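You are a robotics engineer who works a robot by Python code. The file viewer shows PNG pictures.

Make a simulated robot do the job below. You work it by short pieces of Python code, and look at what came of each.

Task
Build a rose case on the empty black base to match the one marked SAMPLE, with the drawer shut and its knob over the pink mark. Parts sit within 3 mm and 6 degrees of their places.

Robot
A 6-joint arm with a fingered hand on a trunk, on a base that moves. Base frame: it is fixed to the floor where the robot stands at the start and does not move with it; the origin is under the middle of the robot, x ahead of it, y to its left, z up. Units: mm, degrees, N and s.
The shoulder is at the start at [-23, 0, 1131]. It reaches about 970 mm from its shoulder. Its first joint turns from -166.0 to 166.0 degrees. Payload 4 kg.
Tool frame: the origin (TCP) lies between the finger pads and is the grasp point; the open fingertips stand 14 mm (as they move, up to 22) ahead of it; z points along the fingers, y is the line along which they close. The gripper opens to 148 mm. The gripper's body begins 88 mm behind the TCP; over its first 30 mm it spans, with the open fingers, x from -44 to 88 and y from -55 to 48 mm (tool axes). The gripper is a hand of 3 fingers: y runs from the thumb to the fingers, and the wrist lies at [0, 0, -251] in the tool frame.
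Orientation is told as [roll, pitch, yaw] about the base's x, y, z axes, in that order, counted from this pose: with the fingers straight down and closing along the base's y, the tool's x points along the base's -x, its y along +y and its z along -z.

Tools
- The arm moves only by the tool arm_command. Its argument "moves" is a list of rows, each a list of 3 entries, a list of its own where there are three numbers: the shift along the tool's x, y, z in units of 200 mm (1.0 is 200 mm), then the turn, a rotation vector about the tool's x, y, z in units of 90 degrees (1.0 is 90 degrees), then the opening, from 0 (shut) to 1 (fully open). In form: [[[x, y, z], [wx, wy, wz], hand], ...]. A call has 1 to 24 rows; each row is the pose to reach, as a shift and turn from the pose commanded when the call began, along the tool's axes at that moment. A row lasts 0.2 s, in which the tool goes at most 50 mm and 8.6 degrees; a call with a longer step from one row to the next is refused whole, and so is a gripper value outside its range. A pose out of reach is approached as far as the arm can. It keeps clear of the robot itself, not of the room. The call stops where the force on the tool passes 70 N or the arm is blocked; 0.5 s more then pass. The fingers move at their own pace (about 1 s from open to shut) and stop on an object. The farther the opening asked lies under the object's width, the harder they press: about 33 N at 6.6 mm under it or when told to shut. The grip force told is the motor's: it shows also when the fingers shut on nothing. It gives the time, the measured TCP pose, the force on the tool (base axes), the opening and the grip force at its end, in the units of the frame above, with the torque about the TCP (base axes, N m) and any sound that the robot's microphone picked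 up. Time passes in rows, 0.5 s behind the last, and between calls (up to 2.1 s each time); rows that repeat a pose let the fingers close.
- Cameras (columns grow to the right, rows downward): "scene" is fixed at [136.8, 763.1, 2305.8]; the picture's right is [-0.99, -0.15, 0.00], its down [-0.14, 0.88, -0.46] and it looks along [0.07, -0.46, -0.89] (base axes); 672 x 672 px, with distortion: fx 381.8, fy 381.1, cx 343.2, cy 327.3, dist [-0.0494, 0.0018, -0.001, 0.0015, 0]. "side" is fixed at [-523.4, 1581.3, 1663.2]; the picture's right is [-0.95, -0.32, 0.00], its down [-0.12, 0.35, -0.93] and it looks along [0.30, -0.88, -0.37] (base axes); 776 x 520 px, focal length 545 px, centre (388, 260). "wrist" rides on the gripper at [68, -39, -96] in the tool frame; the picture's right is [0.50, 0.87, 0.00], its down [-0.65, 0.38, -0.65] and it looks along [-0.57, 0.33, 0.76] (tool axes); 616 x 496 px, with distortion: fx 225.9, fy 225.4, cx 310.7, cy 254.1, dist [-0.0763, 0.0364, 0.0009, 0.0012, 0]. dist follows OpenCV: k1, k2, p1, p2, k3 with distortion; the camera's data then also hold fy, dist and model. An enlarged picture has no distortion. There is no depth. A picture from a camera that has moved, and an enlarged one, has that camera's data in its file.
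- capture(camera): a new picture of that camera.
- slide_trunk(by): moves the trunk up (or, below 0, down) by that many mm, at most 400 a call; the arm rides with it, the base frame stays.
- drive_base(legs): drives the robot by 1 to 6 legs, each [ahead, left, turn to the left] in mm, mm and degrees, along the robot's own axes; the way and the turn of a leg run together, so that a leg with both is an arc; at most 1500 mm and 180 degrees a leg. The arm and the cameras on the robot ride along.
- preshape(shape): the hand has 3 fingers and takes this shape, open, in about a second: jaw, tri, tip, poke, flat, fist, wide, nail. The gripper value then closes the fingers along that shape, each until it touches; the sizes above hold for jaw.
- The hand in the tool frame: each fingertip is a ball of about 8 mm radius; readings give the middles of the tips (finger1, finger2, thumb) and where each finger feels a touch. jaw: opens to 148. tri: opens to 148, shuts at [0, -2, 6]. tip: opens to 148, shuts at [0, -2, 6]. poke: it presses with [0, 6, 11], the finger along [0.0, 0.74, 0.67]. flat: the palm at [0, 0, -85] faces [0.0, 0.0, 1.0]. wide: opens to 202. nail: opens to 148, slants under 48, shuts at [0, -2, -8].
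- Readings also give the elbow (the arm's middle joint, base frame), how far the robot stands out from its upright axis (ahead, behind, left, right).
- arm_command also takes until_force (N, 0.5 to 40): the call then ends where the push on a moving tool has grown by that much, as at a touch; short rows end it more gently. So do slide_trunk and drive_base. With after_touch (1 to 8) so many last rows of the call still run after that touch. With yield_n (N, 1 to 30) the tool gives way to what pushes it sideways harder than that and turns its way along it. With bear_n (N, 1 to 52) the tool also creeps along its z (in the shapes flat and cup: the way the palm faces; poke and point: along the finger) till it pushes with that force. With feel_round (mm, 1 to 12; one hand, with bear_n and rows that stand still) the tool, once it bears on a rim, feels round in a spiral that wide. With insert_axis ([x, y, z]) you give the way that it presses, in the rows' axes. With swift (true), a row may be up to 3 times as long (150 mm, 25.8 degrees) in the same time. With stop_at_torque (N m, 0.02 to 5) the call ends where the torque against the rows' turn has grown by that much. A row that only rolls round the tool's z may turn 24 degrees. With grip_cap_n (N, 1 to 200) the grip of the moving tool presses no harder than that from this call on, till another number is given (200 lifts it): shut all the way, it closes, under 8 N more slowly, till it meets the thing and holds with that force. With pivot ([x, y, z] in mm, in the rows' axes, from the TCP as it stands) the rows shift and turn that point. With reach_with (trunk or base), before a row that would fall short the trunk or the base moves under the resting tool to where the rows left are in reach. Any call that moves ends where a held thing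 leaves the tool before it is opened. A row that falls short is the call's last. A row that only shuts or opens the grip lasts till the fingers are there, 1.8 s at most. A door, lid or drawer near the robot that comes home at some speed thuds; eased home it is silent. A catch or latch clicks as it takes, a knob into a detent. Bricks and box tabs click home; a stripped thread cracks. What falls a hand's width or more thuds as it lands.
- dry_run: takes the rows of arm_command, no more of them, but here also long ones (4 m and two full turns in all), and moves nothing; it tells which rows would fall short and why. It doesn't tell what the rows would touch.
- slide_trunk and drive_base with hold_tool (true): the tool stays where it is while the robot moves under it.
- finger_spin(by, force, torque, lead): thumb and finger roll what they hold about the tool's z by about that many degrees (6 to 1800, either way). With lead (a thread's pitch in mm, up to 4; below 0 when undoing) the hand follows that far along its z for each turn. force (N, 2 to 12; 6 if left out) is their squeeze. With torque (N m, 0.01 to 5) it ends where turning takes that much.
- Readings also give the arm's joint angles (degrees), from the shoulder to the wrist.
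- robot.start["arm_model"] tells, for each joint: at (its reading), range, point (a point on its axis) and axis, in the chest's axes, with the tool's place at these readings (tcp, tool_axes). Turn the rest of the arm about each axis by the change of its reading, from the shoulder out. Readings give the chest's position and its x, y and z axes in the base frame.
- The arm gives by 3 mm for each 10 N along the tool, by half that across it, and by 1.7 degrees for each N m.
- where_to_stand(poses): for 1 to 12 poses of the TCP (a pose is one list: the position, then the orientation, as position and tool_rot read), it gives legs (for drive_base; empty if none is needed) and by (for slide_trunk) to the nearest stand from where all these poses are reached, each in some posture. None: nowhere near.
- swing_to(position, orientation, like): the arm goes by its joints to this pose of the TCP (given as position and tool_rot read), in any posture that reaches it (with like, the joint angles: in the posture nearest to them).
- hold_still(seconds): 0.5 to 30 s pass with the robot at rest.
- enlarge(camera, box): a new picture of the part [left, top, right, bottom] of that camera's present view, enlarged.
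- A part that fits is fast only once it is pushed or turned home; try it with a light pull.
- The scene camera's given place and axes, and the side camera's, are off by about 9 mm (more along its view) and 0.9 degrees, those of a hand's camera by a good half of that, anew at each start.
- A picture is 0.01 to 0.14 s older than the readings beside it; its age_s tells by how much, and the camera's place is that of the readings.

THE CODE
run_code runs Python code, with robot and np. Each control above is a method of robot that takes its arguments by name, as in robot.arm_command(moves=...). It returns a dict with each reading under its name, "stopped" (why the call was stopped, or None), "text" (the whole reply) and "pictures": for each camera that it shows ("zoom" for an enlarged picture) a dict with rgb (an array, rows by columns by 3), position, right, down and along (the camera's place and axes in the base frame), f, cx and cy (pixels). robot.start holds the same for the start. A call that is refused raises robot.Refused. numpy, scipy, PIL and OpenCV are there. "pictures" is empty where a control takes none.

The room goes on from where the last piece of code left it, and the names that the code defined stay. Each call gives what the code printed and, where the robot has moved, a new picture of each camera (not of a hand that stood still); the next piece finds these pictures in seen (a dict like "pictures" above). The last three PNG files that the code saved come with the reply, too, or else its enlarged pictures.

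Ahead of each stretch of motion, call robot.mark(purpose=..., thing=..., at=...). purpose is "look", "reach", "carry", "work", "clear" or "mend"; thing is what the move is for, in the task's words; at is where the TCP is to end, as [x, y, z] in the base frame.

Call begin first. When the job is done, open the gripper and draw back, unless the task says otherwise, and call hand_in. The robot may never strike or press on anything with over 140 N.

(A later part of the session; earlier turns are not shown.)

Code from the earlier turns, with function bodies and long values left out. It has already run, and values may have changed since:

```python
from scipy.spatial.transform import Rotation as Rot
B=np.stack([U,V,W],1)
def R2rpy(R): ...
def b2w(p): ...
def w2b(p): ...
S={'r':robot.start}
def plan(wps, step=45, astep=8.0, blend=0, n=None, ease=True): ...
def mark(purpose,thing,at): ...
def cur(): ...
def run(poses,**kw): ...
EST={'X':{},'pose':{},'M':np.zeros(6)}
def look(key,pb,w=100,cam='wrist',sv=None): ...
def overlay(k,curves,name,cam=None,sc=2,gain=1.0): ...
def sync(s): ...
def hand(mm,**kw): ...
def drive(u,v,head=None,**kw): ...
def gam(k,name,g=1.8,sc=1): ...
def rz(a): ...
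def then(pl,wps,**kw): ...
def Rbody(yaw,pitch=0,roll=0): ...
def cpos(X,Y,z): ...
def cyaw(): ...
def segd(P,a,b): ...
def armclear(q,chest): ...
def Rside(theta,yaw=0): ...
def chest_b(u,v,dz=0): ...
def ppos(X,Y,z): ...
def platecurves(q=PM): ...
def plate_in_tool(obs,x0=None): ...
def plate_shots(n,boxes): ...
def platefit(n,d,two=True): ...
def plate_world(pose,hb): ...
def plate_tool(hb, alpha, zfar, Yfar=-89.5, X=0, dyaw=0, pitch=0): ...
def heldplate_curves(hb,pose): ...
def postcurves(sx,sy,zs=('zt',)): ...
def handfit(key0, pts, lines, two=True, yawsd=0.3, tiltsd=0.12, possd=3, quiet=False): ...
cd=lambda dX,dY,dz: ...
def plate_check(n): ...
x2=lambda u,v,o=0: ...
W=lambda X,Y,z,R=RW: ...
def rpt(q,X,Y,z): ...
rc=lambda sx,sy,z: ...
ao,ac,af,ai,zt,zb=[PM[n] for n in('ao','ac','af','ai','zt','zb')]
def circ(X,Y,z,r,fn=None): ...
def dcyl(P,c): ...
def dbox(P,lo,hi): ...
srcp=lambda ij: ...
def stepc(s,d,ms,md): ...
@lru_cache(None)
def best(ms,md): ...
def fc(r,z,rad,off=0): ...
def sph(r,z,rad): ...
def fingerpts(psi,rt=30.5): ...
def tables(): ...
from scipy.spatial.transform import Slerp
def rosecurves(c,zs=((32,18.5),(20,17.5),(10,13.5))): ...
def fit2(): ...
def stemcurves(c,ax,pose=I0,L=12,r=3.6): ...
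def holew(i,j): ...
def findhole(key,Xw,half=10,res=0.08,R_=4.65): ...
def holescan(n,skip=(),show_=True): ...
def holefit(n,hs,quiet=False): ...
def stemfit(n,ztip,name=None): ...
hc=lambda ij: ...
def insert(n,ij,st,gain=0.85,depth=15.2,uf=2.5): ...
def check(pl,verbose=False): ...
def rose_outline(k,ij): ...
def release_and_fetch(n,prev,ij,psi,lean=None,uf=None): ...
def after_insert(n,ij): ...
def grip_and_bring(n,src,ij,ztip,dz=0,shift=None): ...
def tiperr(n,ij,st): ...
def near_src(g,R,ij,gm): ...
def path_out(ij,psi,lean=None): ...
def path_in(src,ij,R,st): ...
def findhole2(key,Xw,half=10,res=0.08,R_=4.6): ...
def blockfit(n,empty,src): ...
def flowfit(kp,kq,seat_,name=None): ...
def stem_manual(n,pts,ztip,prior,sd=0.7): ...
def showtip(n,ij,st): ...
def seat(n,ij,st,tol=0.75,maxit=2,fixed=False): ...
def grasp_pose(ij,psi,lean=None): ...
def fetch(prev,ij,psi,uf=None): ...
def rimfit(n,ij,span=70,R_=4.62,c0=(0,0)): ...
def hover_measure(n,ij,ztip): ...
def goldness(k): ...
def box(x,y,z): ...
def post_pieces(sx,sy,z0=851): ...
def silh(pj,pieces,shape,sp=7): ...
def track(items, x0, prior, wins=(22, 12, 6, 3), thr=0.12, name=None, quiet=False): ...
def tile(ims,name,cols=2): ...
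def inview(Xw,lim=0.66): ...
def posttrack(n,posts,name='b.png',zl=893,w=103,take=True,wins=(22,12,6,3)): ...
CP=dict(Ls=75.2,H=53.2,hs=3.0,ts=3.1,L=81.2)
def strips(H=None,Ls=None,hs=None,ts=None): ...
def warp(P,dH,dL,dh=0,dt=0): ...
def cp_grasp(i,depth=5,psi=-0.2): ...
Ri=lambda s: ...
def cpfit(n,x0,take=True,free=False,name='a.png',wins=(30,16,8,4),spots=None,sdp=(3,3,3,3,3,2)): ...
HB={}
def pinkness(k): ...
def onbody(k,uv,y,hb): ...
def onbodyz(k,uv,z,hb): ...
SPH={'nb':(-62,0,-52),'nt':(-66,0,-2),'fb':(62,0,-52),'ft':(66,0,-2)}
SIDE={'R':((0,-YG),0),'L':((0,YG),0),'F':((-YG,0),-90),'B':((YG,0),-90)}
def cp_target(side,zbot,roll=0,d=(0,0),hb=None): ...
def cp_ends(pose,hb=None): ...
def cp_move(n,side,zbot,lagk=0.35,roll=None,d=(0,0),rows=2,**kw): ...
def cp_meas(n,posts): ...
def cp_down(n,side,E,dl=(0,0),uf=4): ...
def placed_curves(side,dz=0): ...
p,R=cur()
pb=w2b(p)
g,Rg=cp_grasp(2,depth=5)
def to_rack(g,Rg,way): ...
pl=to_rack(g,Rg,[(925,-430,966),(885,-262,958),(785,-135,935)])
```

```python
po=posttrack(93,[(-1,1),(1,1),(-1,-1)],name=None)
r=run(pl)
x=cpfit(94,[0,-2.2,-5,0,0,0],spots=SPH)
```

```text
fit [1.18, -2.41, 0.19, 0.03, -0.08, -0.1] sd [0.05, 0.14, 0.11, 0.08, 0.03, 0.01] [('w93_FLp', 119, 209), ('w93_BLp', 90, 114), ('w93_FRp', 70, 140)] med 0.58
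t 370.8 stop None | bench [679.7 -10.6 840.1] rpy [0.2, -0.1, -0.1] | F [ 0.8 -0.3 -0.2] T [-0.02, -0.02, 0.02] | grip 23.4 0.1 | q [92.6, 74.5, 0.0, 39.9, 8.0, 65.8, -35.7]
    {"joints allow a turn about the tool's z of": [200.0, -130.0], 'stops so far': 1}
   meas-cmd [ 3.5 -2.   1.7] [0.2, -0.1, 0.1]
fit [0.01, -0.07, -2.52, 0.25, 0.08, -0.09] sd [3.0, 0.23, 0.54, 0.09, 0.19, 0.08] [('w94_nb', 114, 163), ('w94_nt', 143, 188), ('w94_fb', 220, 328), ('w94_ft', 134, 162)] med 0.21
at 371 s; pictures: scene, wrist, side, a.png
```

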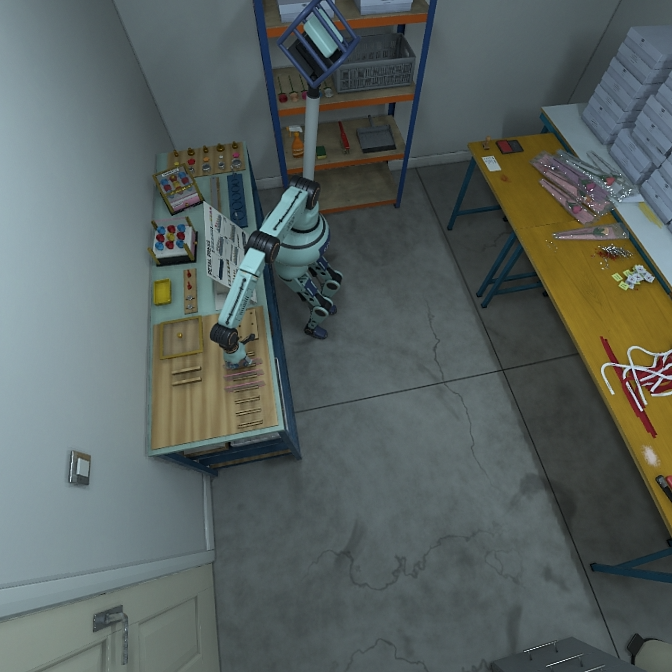

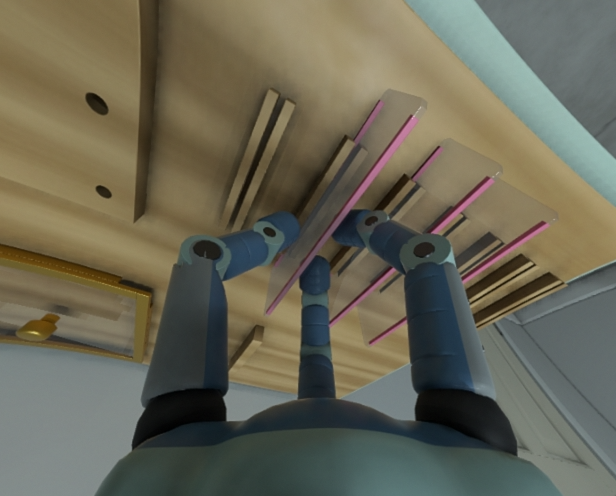

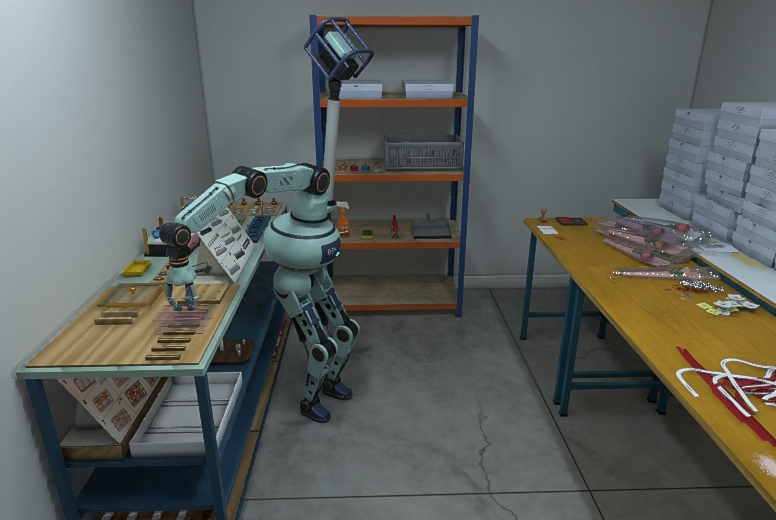

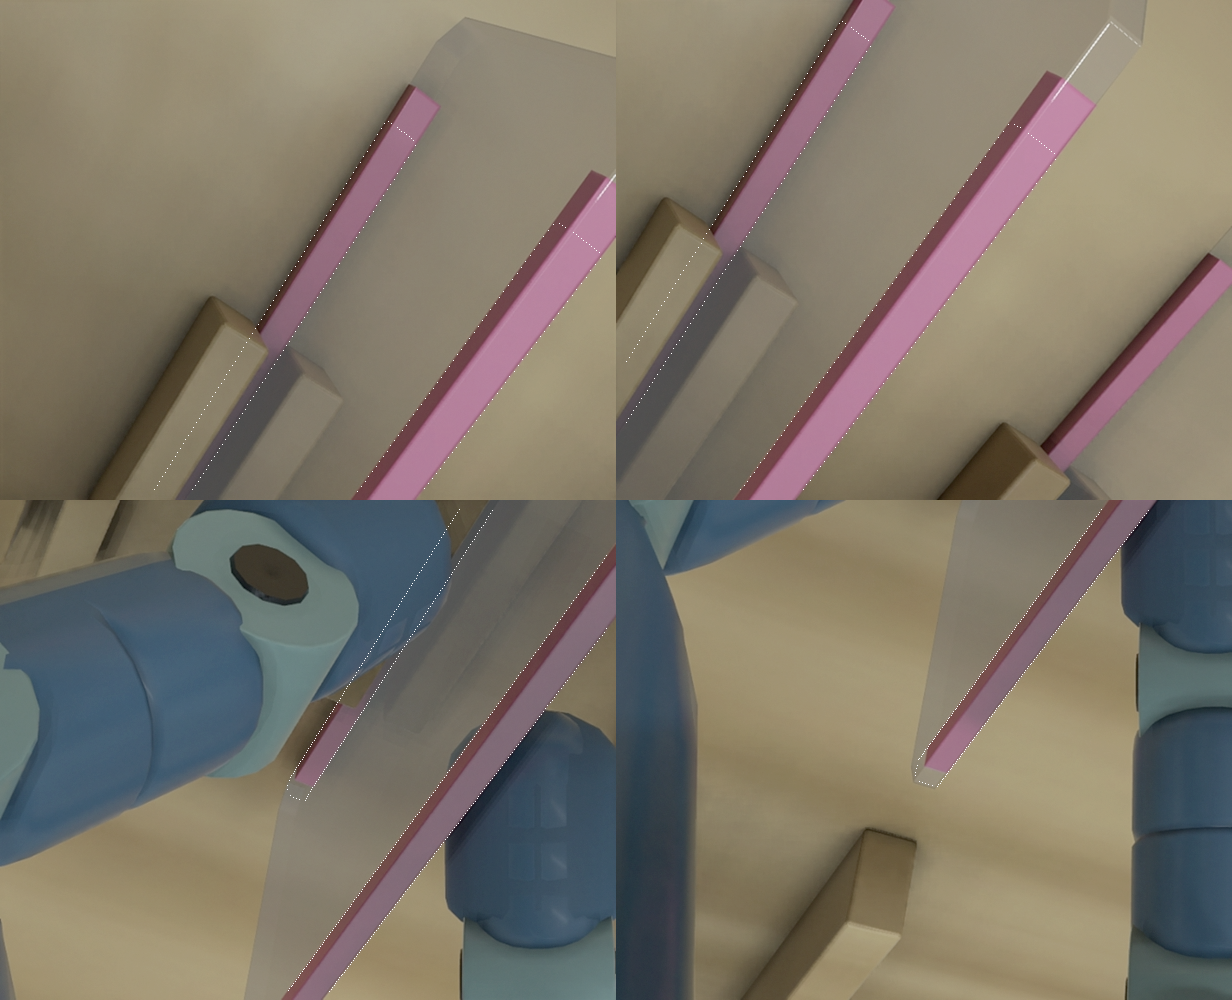

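```python
x=cpfit(94,[4,-0.1,-2.5,0,0,0],take=False,spots=SPH,name=None)
p,R=cur();d=w2b(R@(x[:3]-[0,-2.0,-5]));print(d)
r=run([(p+B@(0.7*d),R,22/148)])
r=hand(0)
x=cpfit(95,[1,-2,-5,0,0,0],spots=SPH,wins=(50,25,12,6,3))
```

```text
fit [3.46, -0.06, -2.49, 0.25, 0.11, -0.09] sd [0.03, 0.06, 0.14, 0.04, 0.06, 0.03] [('w94_nb', 143, 167), ('w94_nt', 176, 198), ('w94_fb', 231, 328), ('w94_ft', 146, 155)] med 0.19
[-3.4  2.  -2.5]
t 371.3 stop None | bench [677.3  -9.5 838.1] rpy [0.2, -0.1, -0.1] | F [ 0.4 -0.   0.8] T [-0.02, -0.05, -0.01] | grip 23.4 0.0 | q [92.4, 74.6, 0.0, 40.0, 8.0, 65.6, -35.4]
    {"joints allow a turn about the tool's z of": [200.0, -130.0], 'stops so far': 1}
   meas-cmd [ 3.5 -2.3  1.5] [0.2, -0.1, 0.1]
t 372.6 stop None | bench [677.2  -9.4 838.4] rpy [0.2, -0.1, -0.1] | F [ 0.5  1.  -0.1] T [0.01, 0.04, -0.03] | grip 4.0 17.4 | q [92.4, 74.6, 0.0, 40.0, 8.0, 65.6, -35.4]
    {'mean force': [0.03, -0.02, 0.32], 'touch': [[7.0, -1.9, 7.3], None, [0.3, -4.3, 4.9]], "joints allow a turn about the tool's z of": [200.0, -130.0], 'stops so far': 1}
   meas-cmd [ 3.4 -2.2  1.8] [0.2, -0.1, 0.1]
fit [0.46, -3.47, -4.97, -1.6, 0.12, -0.07] sd [0.02, 0.05, 0.12, 0.04, 0.05, 0.02] [('w95_nb', 149, 170), ('w95_nt', 171, 183), ('w95_fb', 168, 346), ('w95_ft', 168, 169)] med 0.16
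at 373 s; pictures: scene, wrist, side, a.png
```

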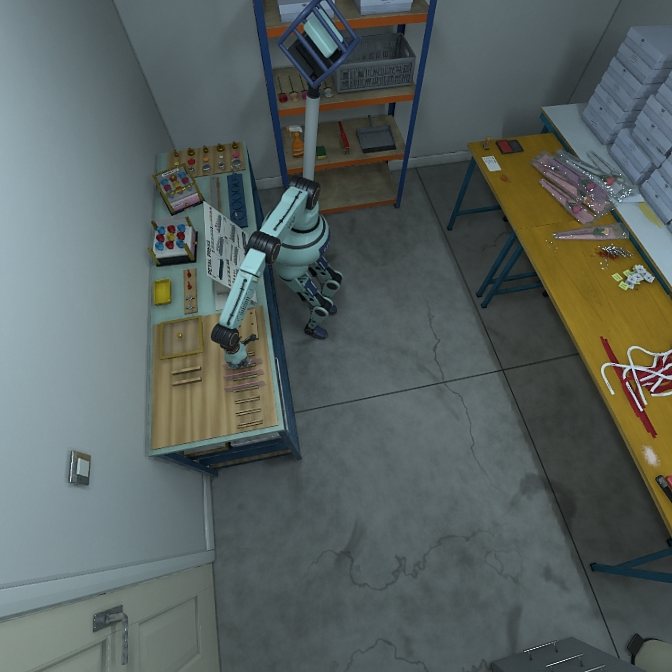

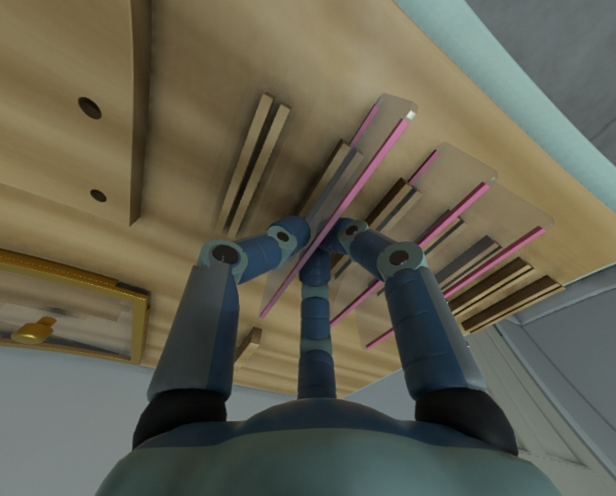

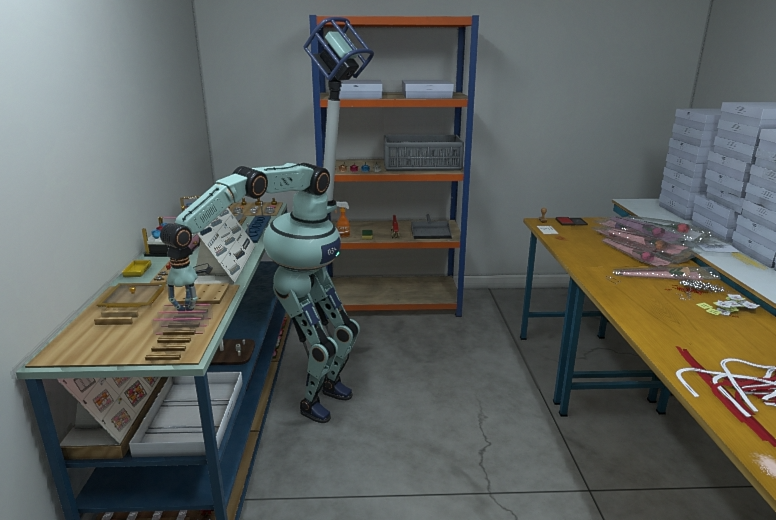

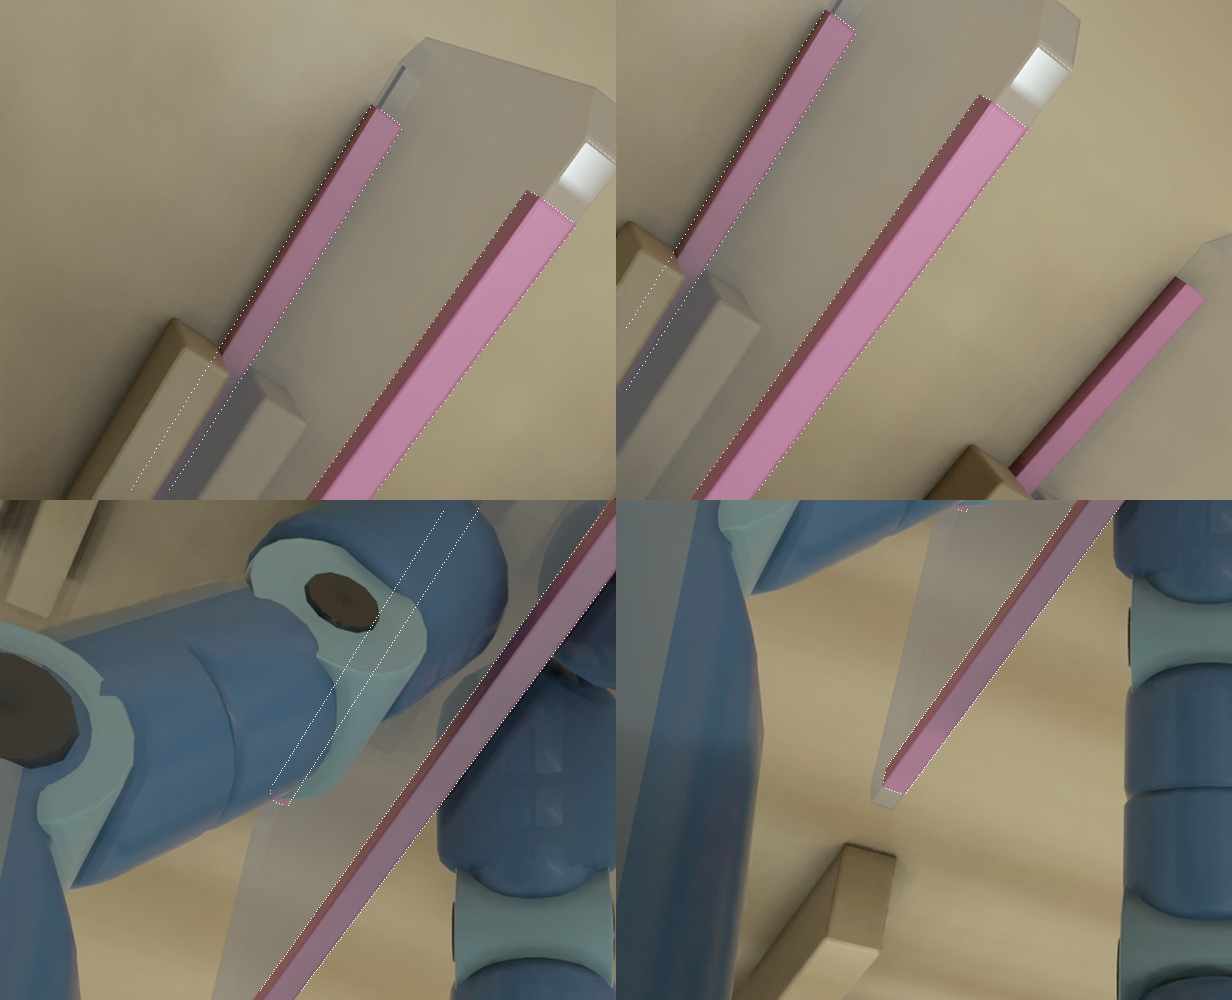

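```python
p,R=cur();pb=w2b(p);tg,Rt=cp_target('F',zt+3.5)
mark('carry','clear panel',tg-[0,0,60])
r=run([(b2w(pb+[0,0,z]),R,0.) for z in(3,14,32,40)])
x=cpfit(96,HB['x'],spots=SPH,name='a.png')
tg,Rt=cp_target('F',zt+3.5);print(tg,R2rpy(B.T@Rt))
sl=Slerp([0,1],Rot.from_matrix([R,Rt]));Ri=lambda s:sl(s).as_matrix()
pl=plan([(pb+[6,-6,78],R,0),((790,-140,950),Ri(0.2),0),((880,-270,975),Ri(0.55),0),((890,-430,990),Ri(0.9),0),(tg+[4,60,32],Rt,0),(tg+[0,0,24],Rt,0)],step=48,blend=16,ease=False)
pl+=[(b2w(tg+[0,0,z]),Rt,0.) for z in(10,4,1,0)]
check(pl)
fin=then(pl,[(tg-[0,0,60],Rt,0)],n=3);check(fin)
```

```text
t 373.8 stop None | bench [676.3  -9.1 878.5] rpy [0.3, -0.1, -0.1] | F [-0.3 -0.1 -0.7] T [-0.01, 0.03, 0.0] | grip 4.9 33.6 | q [92.8, 70.8, 0.0, 41.0, 7.8, 68.4, -35.4]
    {'touch': [None, None, [-0.2, -4.0, 4.0]], "joints allow a turn about the tool's z of": [200.0, -130.0], 'stops so far': 1}
   meas-cmd [ 2.5 -1.9  1.9] [0.3, -0.1, 0.1]
fit [0.25, -2.02, -7.18, 0.3, -0.46, 0.6] sd [0.02, 0.06, 0.13, 0.04, 0.05, 0.03] [('w96_nb', 162, 162), ('w96_nt', 172, 185), ('w96_fb', 155, 333), ('w96_ft', 172, 194)] med 0.19
[ 867.9 -714.7  957.9] [  0.3   0.5 -93.6]
23 rows; min clearance {'fore': 164, 'elb': 212, 'up': 259, 'hand': 75, 'cam': 68, 'fing': 66} reach 698
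26 rows; min clearance {'fore': 120, 'elb': 209, 'up': 259, 'hand': 75, 'cam': 68, 'fing': 66} reach 698
at 374 s; pictures: scene, wrist, side, a.png
```

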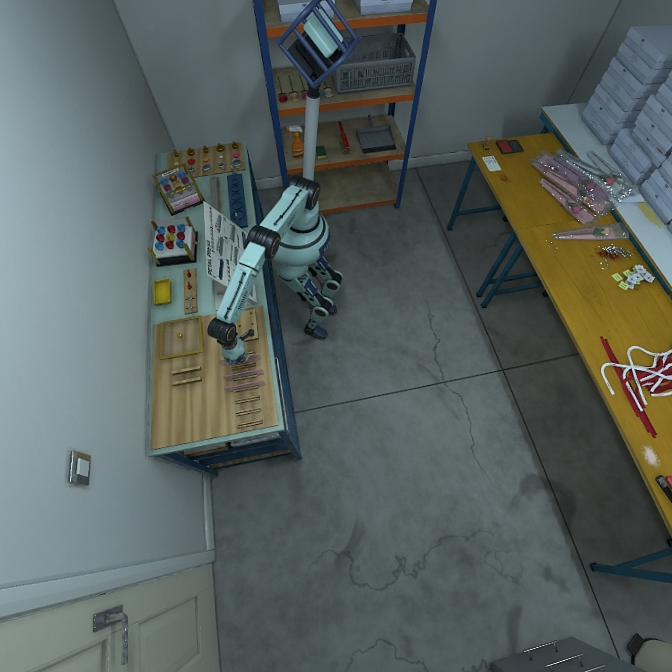

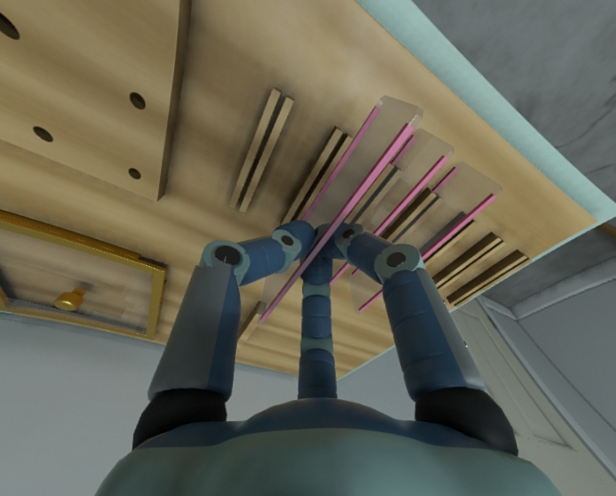

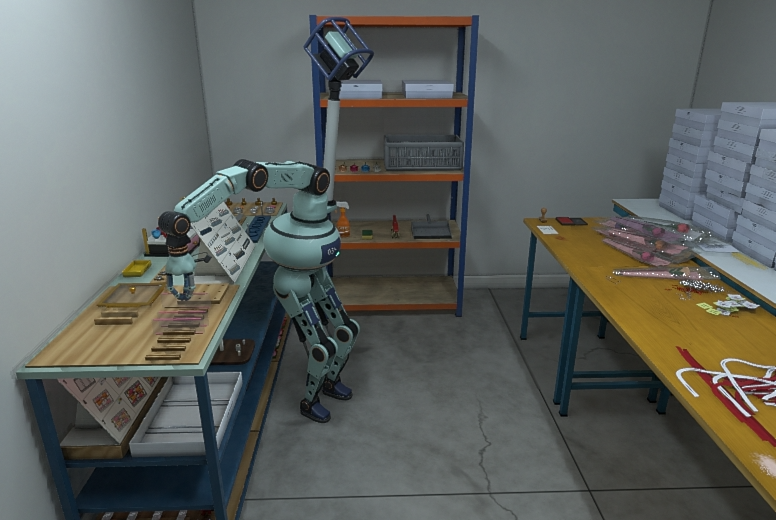

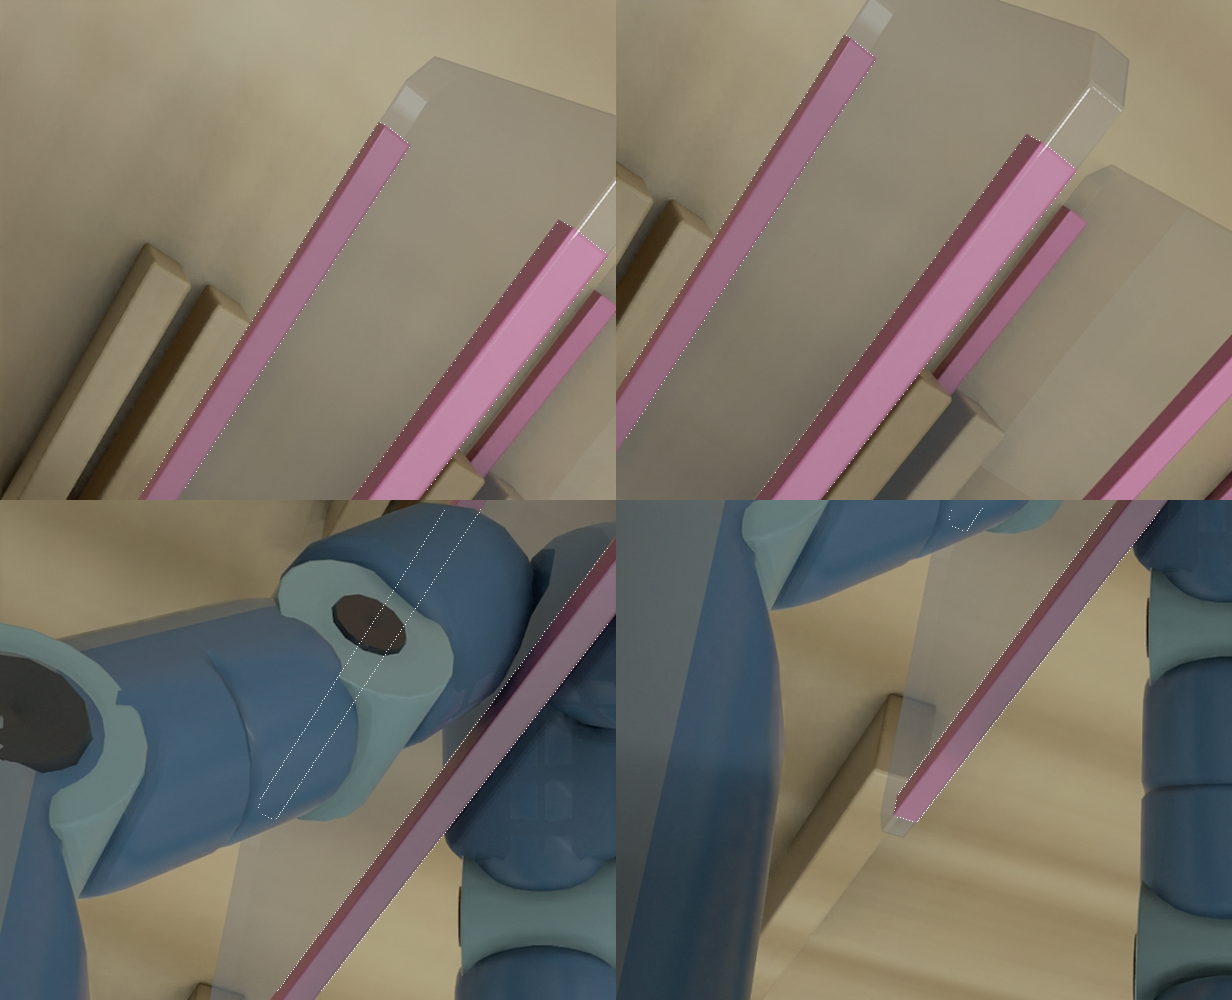

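```python
r=run(pl)
E=cp_meas(97,[(-1,1),(-1,-1),(1,1)])
```

```text
t 378.7 stop None | bench [ 867.7 -717.9  959.5] rpy [0.6, 0.3, -93.7] | F [0.1 0.1 0.1] T [0.03, -0.04, 0.02] | grip 4.8 33.2 | q [162.0, 49.2, 0.0, 83.8, 3.5, 53.5, -10.5]
    {'touch': [None, None, [0.1, -4.2, 4.4]], "joints allow a turn about the tool's z of": [180.0, -160.0], 'stops so far': 1}
   meas-cmd [-0.2 -3.3  1.6] [-0.18, -0.28, -0.12]
fit [0.12, -1.69, -7.35, 0.56, -0.49, 0.92] sd [0.03, 0.06, 0.13, 0.04, 0.05, 0.03] [('w97_nb', 165, 165), ('w97_nt', 182, 182), ('w97_fb', 152, 326), ('w97_ft', 119, 170)] med 0.27
fit [1.4, 0.49, -0.27, 0.07, 0.02, -0.04] sd [0.06, 0.06, 0.13, 0.04, 0.04, 0.01] [('w97_FLp', 90, 155), ('w97_FRp', 11, 135), ('w97_BLp', 177, 224)] med 0.62
bottom ends [[-83.91, 79.21, 912.06], [-85.22, -83.19, 912.19]] top ends [[-83.87, 79.25, 966.91], [-85.17, -83.15, 967.04]]
at 379 s; pictures: scene, wrist, side, b.png
```

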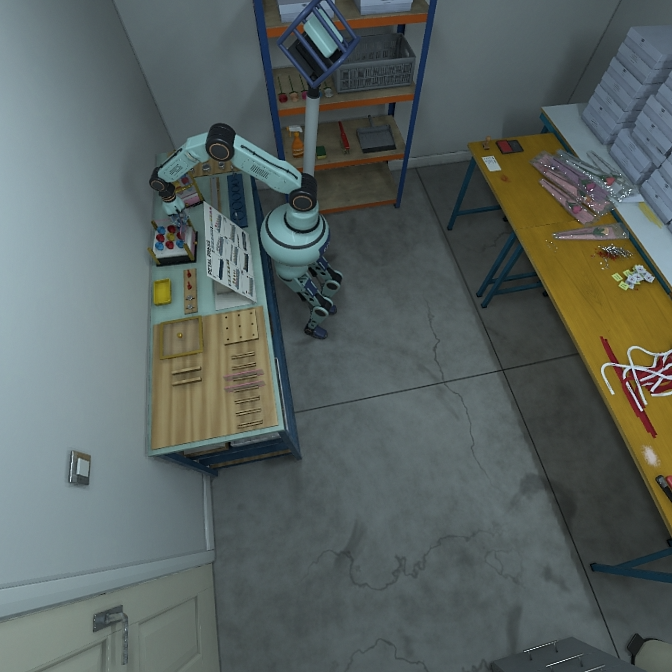

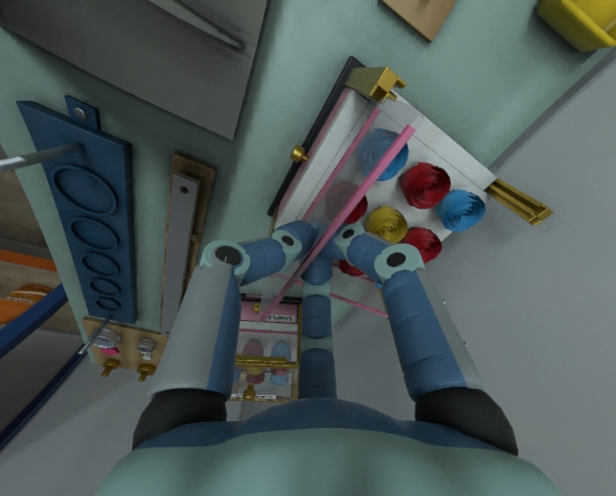

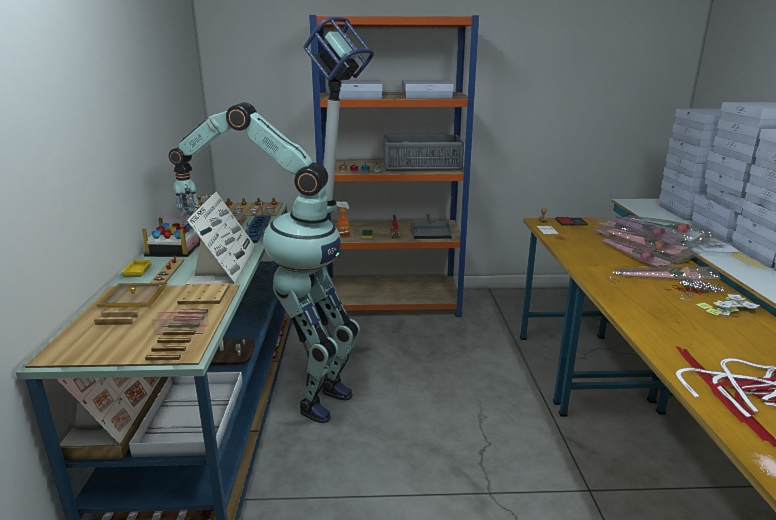

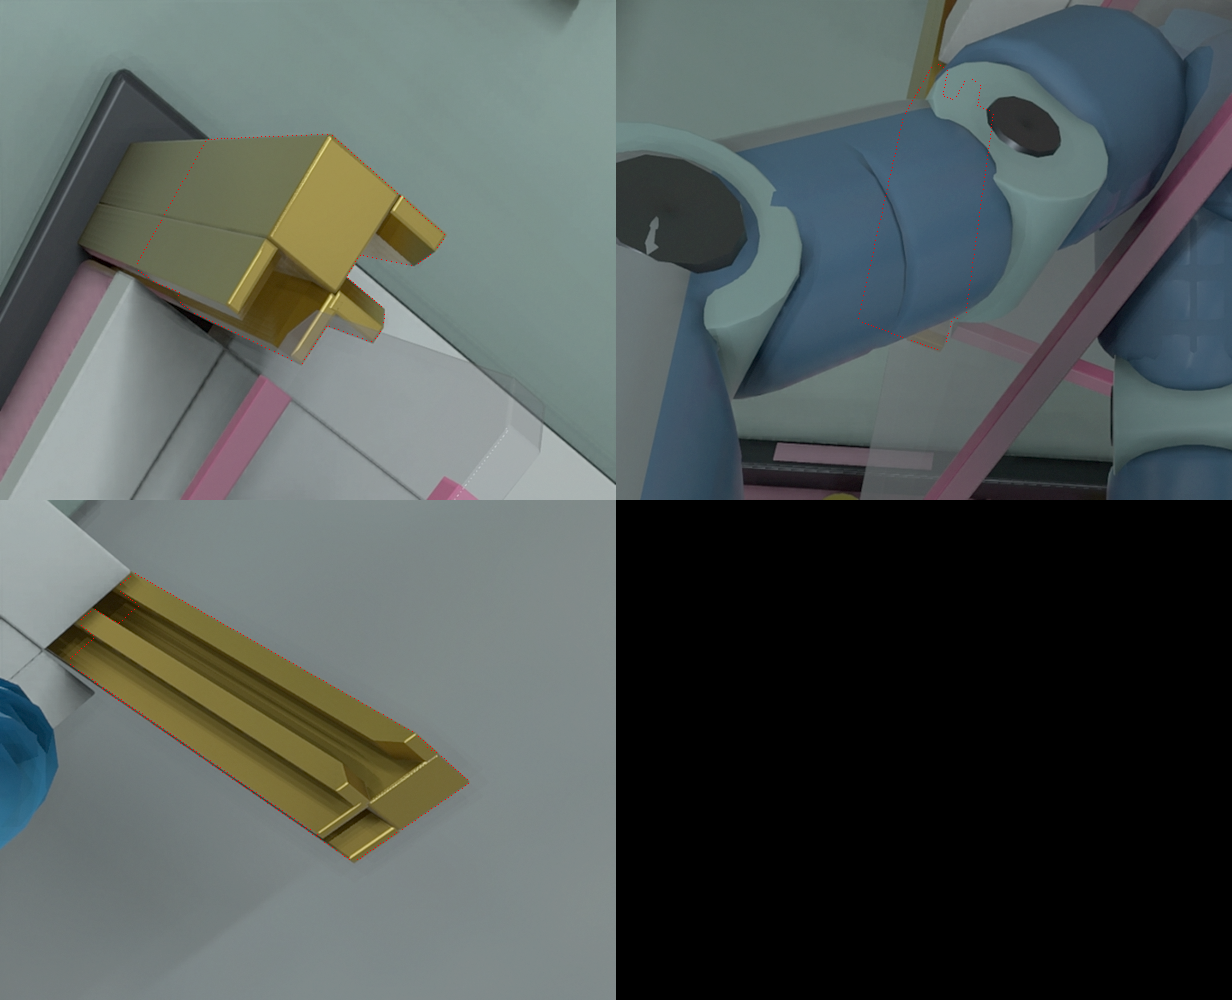

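```python
r=cp_move(97,'F',907.0,until_force=3)
E=cp_meas(98,[(-1,1),(-1,-1),(1,1)])
```

```text
delta [-1.2  2.1 -5.1] lag [ 0.9 -1.9  1.7] turn [ 0.1 -0.   0.5]
t 379.6 stop None | bench [ 867.6 -715.   953.3] rpy [0.6, 0.3, -93.1] | F [-0.2 -0.2 -0.9] T [-0.01, -0.02, 0.0] | grip 4.8 32.8 | q [161.8, 49.5, 0.0, 84.3, 3.5, 52.6, -10.9]
    {'touch': [None, None, [-0.4, -4.6, 4.2]], "joints allow a turn about the tool's z of": [180.0, -160.0], 'stops so far': 1}
   meas-cmd [-0.4  0.2 -1.2] [-0.19, -0.08, 0.16]
fit [0.11, -1.67, -7.3, 0.58, -0.47, 0.93] sd [0.02, 0.06, 0.13, 0.04, 0.05, 0.03] [('w98_nb', 170, 170), ('w98_nt', 174, 174), ('w98_fb', 168, 326), ('w98_ft', 129, 170)] med 0.29
fit [0.8, -0.37, -0.26, -0.0, 0.08, -0.07] sd [0.06, 0.06, 0.1, 0.05, 0.04, 0.01] [('w98_FLp', 71, 153), ('w98_FRp', 28, 138), ('w98_BLp', 191, 235)] med 0.65
bottom ends [[-85.65, 80.6, 905.25], [-85.45, -81.8, 905.43]] top ends [[-85.63, 80.67, 960.1], [-85.43, -81.73, 960.28]]
at 380 s; pictures: scene, wrist, side, b.png
```

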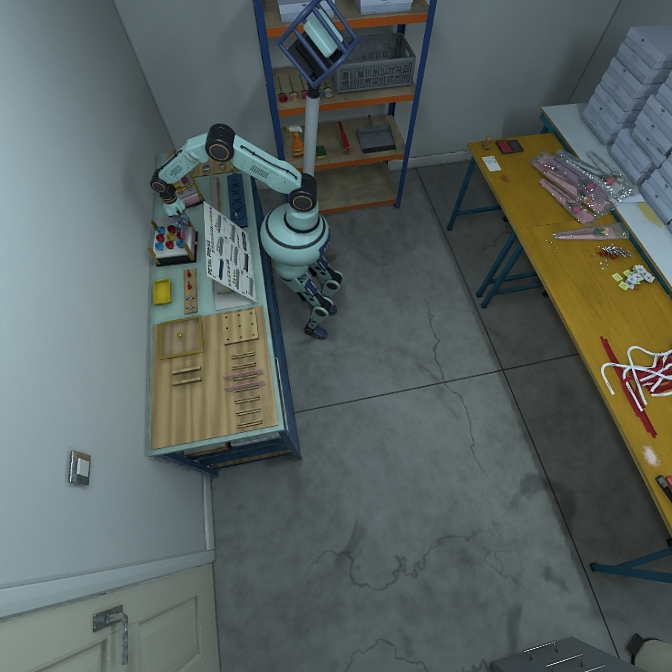

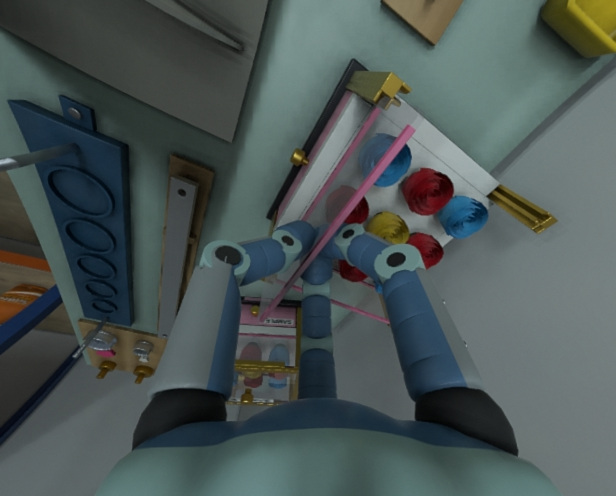

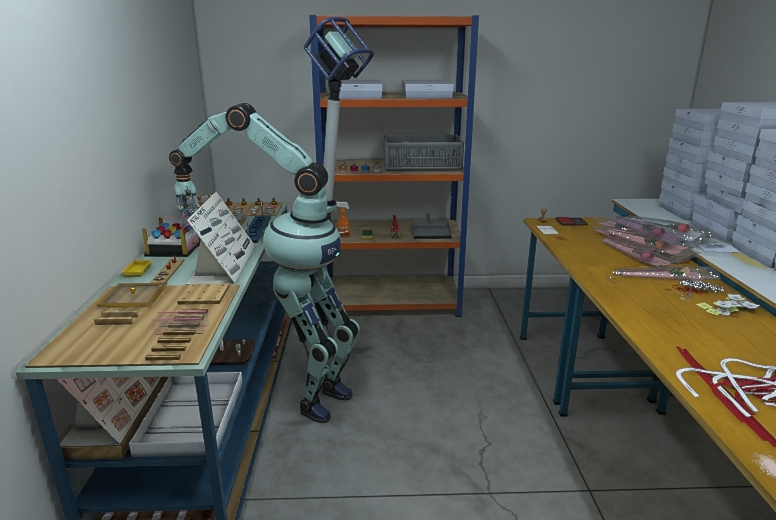

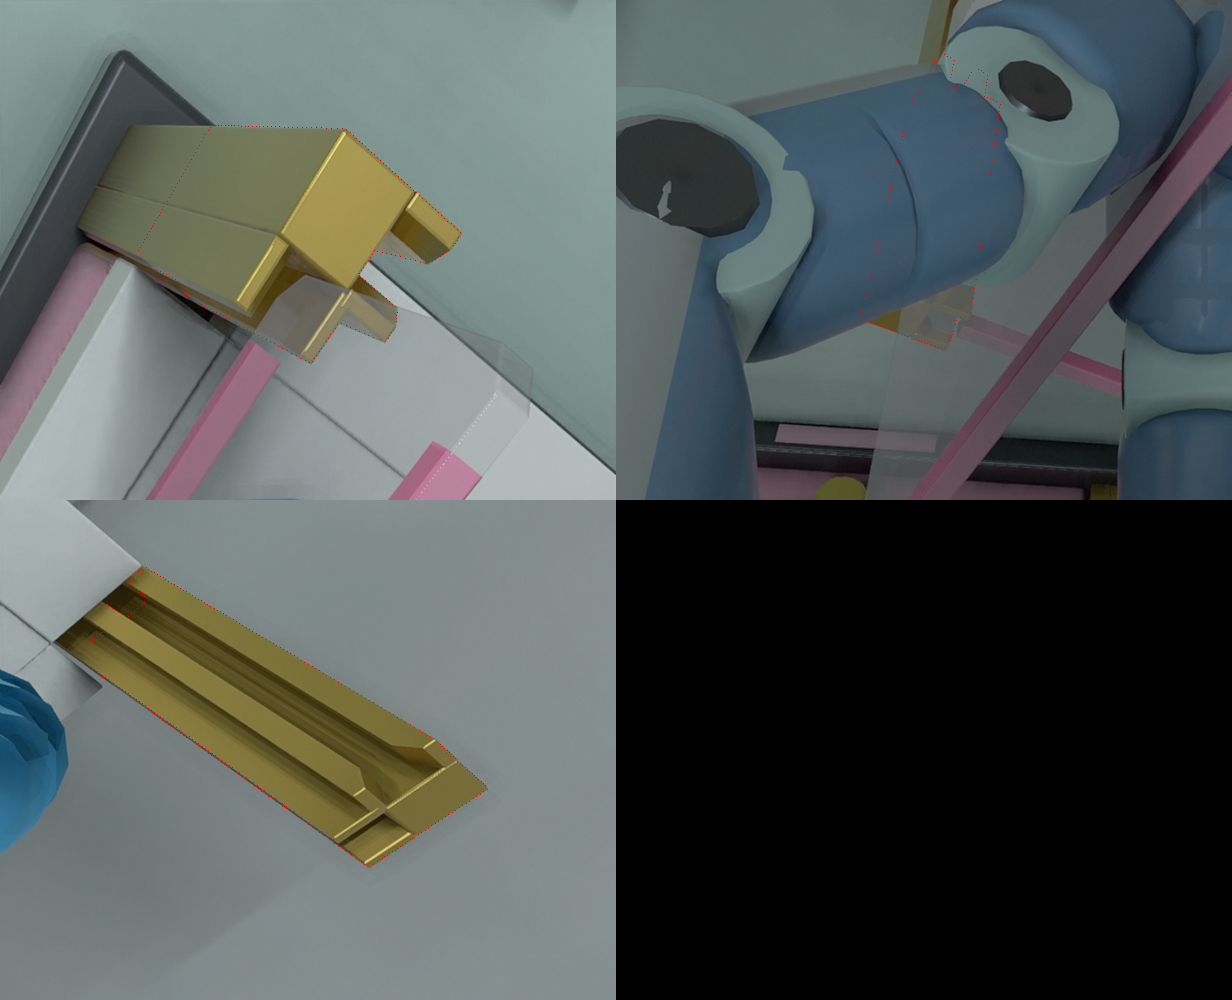

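```python
def cp_down(n,side,E,uf=4):
    sync('w%d'%n);p,R=cur();pb=w2b(p);D=E[:2,2].mean()-850.5+1.8
    (X,Y),a=SIDE[side];top=E[2:].mean(0);bot=E[:2].mean(0);c0=cd(X-bot[0],Y-bot[1],0);c1=cd(X-top[0],Y-top[1],0)
    zs=[1,3.5,7,13,21,29,37,45,D-4,D-2,D];pl=[(b2w(pb+c0+(c1-c0)*min(1,max(0,(z-4)/(D-10)))-[0,0,z]),R,0.) for z in zs]
    z0=S['r']['position'][2];r=run(pl,until_force=uf);print('sank',round(z0-r['position'][2],1),'of',round(D-1.8,1));return r
r=cp_down(98,'F',E)
E=cp_meas(99,[(-1,1),(-1,-1),(1,1)])
```

```text
t 381.1 stop stopped in row 5: the force on the tool changed by as much as was asked; the commanded pose now lies on the row's line, as far along as the tool got | bench [ 868.1 -715.5  946.5] rpy [0.6, 0.4, -93.2] | F [ 0.5  0.3 -0.5] T [0.02, -0.01, 0.01] | grip 4.8 33.2 | q [161.8, 50.1, 0.0, 84.5, 3.6, 51.8, -11.0]
    {'touch': [None, None, [-0.5, -4.4, 3.8]], "joints allow a turn about the tool's z of": [180.0, -160.0], 'stops so far': 1, 'stopped in row 5': "the force on the tool changed by as much as was asked; the commanded pose now lies on the row's line, as far along as the tool got"}
sank 6.8 of 54.8
fit [0.15, -1.58, -7.28, 1.14, -0.49, 0.78] sd [0.02, 0.06, 0.13, 0.04, 0.06, 0.03] [('w99_nb', 175, 175), ('w99_nt', 171, 171), ('w99_fb', 171, 326), ('w99_ft', 130, 170)] med 0.26
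fit [0.31, -0.5, -0.36, 0.02, 0.03, -0.04] sd [0.05, 0.05, 0.08, 0.04, 0.03, 0.01] [('w99_FLp', 84, 150), ('w99_FRp', 30, 142), ('w99_BLp', 195, 241)] med 0.68
bottom ends [[-86.45, 80.48, 898.77], [-85.92, -81.92, 898.8]] top ends [[-85.88, 80.49, 953.62], [-85.35, -81.91, 953.65]]
at 381 s; pictures: scene, wrist, side, b.png
```

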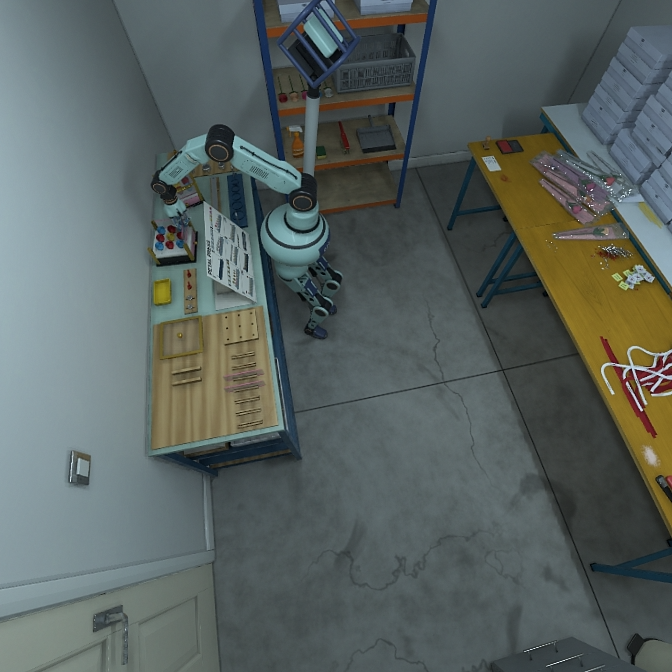

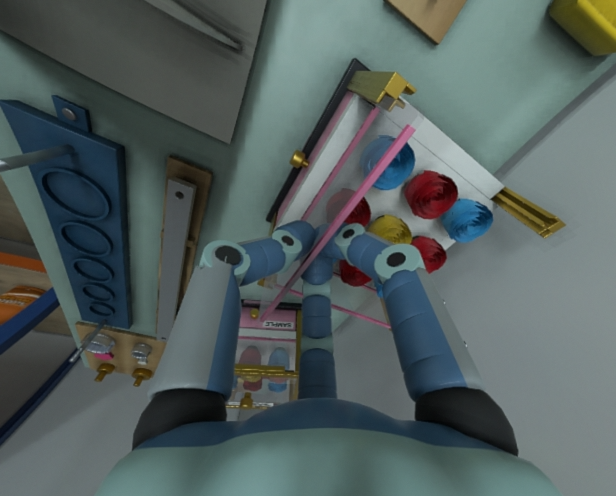

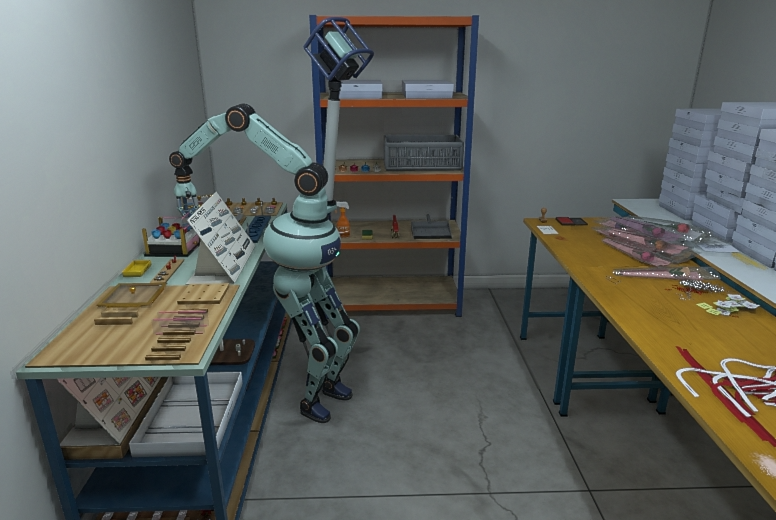

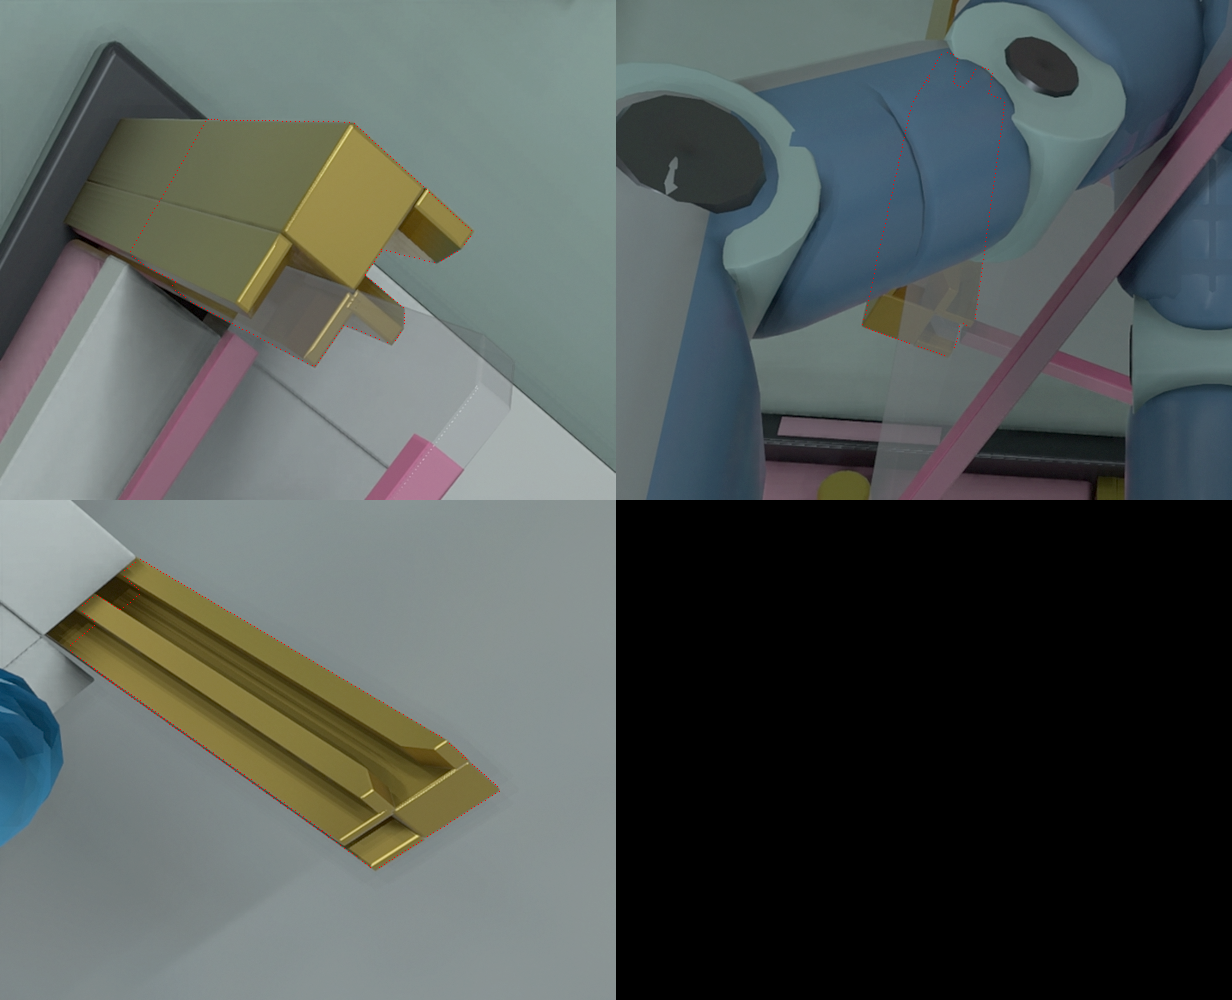

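```python
def cp_down2(n,side,E,uf=5,extra=(0,0)):
    sync('w%d'%n);p,R=cur();pb=w2b(p);D=E[:2,2].mean()-850.5+1.8
    (X,Y),a=SIDE[side];top=E[2:].mean(0);bot=E[:2].mean(0);c0=cd(X-bot[0]+extra[0],Y-bot[1]+extra[1],0);c1=cd(X-top[0]+extra[0],Y-top[1]+extra[1],0)
    zs=[z for z in np.arange(2,D-6,7.0)]+[D-4,D-2,D];pl=[(b2w(pb+c0+(c1-c0)*min(1,max(0,z/(D-6)))-[0,0,z]),R,0.) for z in zs]
    z0=S['r']['position'][2];r=run(pl,until_force=uf);print('sank',round(z0-r['position'][2],1),'of',round(D-1.8,1));return r
r=cp_down2(99,'F',E,extra=(-0.15,0.1))
E=cp_meas(100,[(-1,1),(-1,-1),(1,1)])
```

```text
t 383.8 stop None | bench [ 866.7 -714.2  897.8] rpy [0.7, 0.3, -93.2] | F [0.6 0.6 3.1] T [-0.03, -0.01, 0.01] | grip 4.8 33.0 | q [161.6, 54.3, 0.0, 85.5, 3.9, 46.5, -11.2]
    {'touch': [None, None, [0.1, -4.6, 3.8]], "joints allow a turn about the tool's z of": [180.0, -160.0], 'stops so far': 1}
   meas-cmd [-0.7  0.2  1.5] [-0.18, -0.14, 0.03]
sank 48.7 of 48.3
fit [0.14, -1.47, -7.26, 1.31, -0.53, 1.0] sd [0.03, 0.07, 0.16, 0.05, 0.1, 0.05] [('w100_nb', 154, 162), ('w100_nt', 170, 178), ('w100_fb', 158, 320), ('w100_ft', 161, 179)] med 0.22
fit [0.9, -0.16, 0.02, 0.14, 0.02, -0.02] sd [0.03, 0.02, 0.05, 0.03, 0.03, 0.01] [('w100_FLp', 110, 235), ('w100_FRp', 81, 148), ('w100_BLp', 190, 245)] med 0.71
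bottom ends [[-86.29, 81.4, 850.46], [-86.43, -81.0, 850.63]] top ends [[-85.6, 81.46, 905.3], [-85.74, -80.94, 905.47]]
at 384 s; pictures: scene, wrist, side, b.png
```

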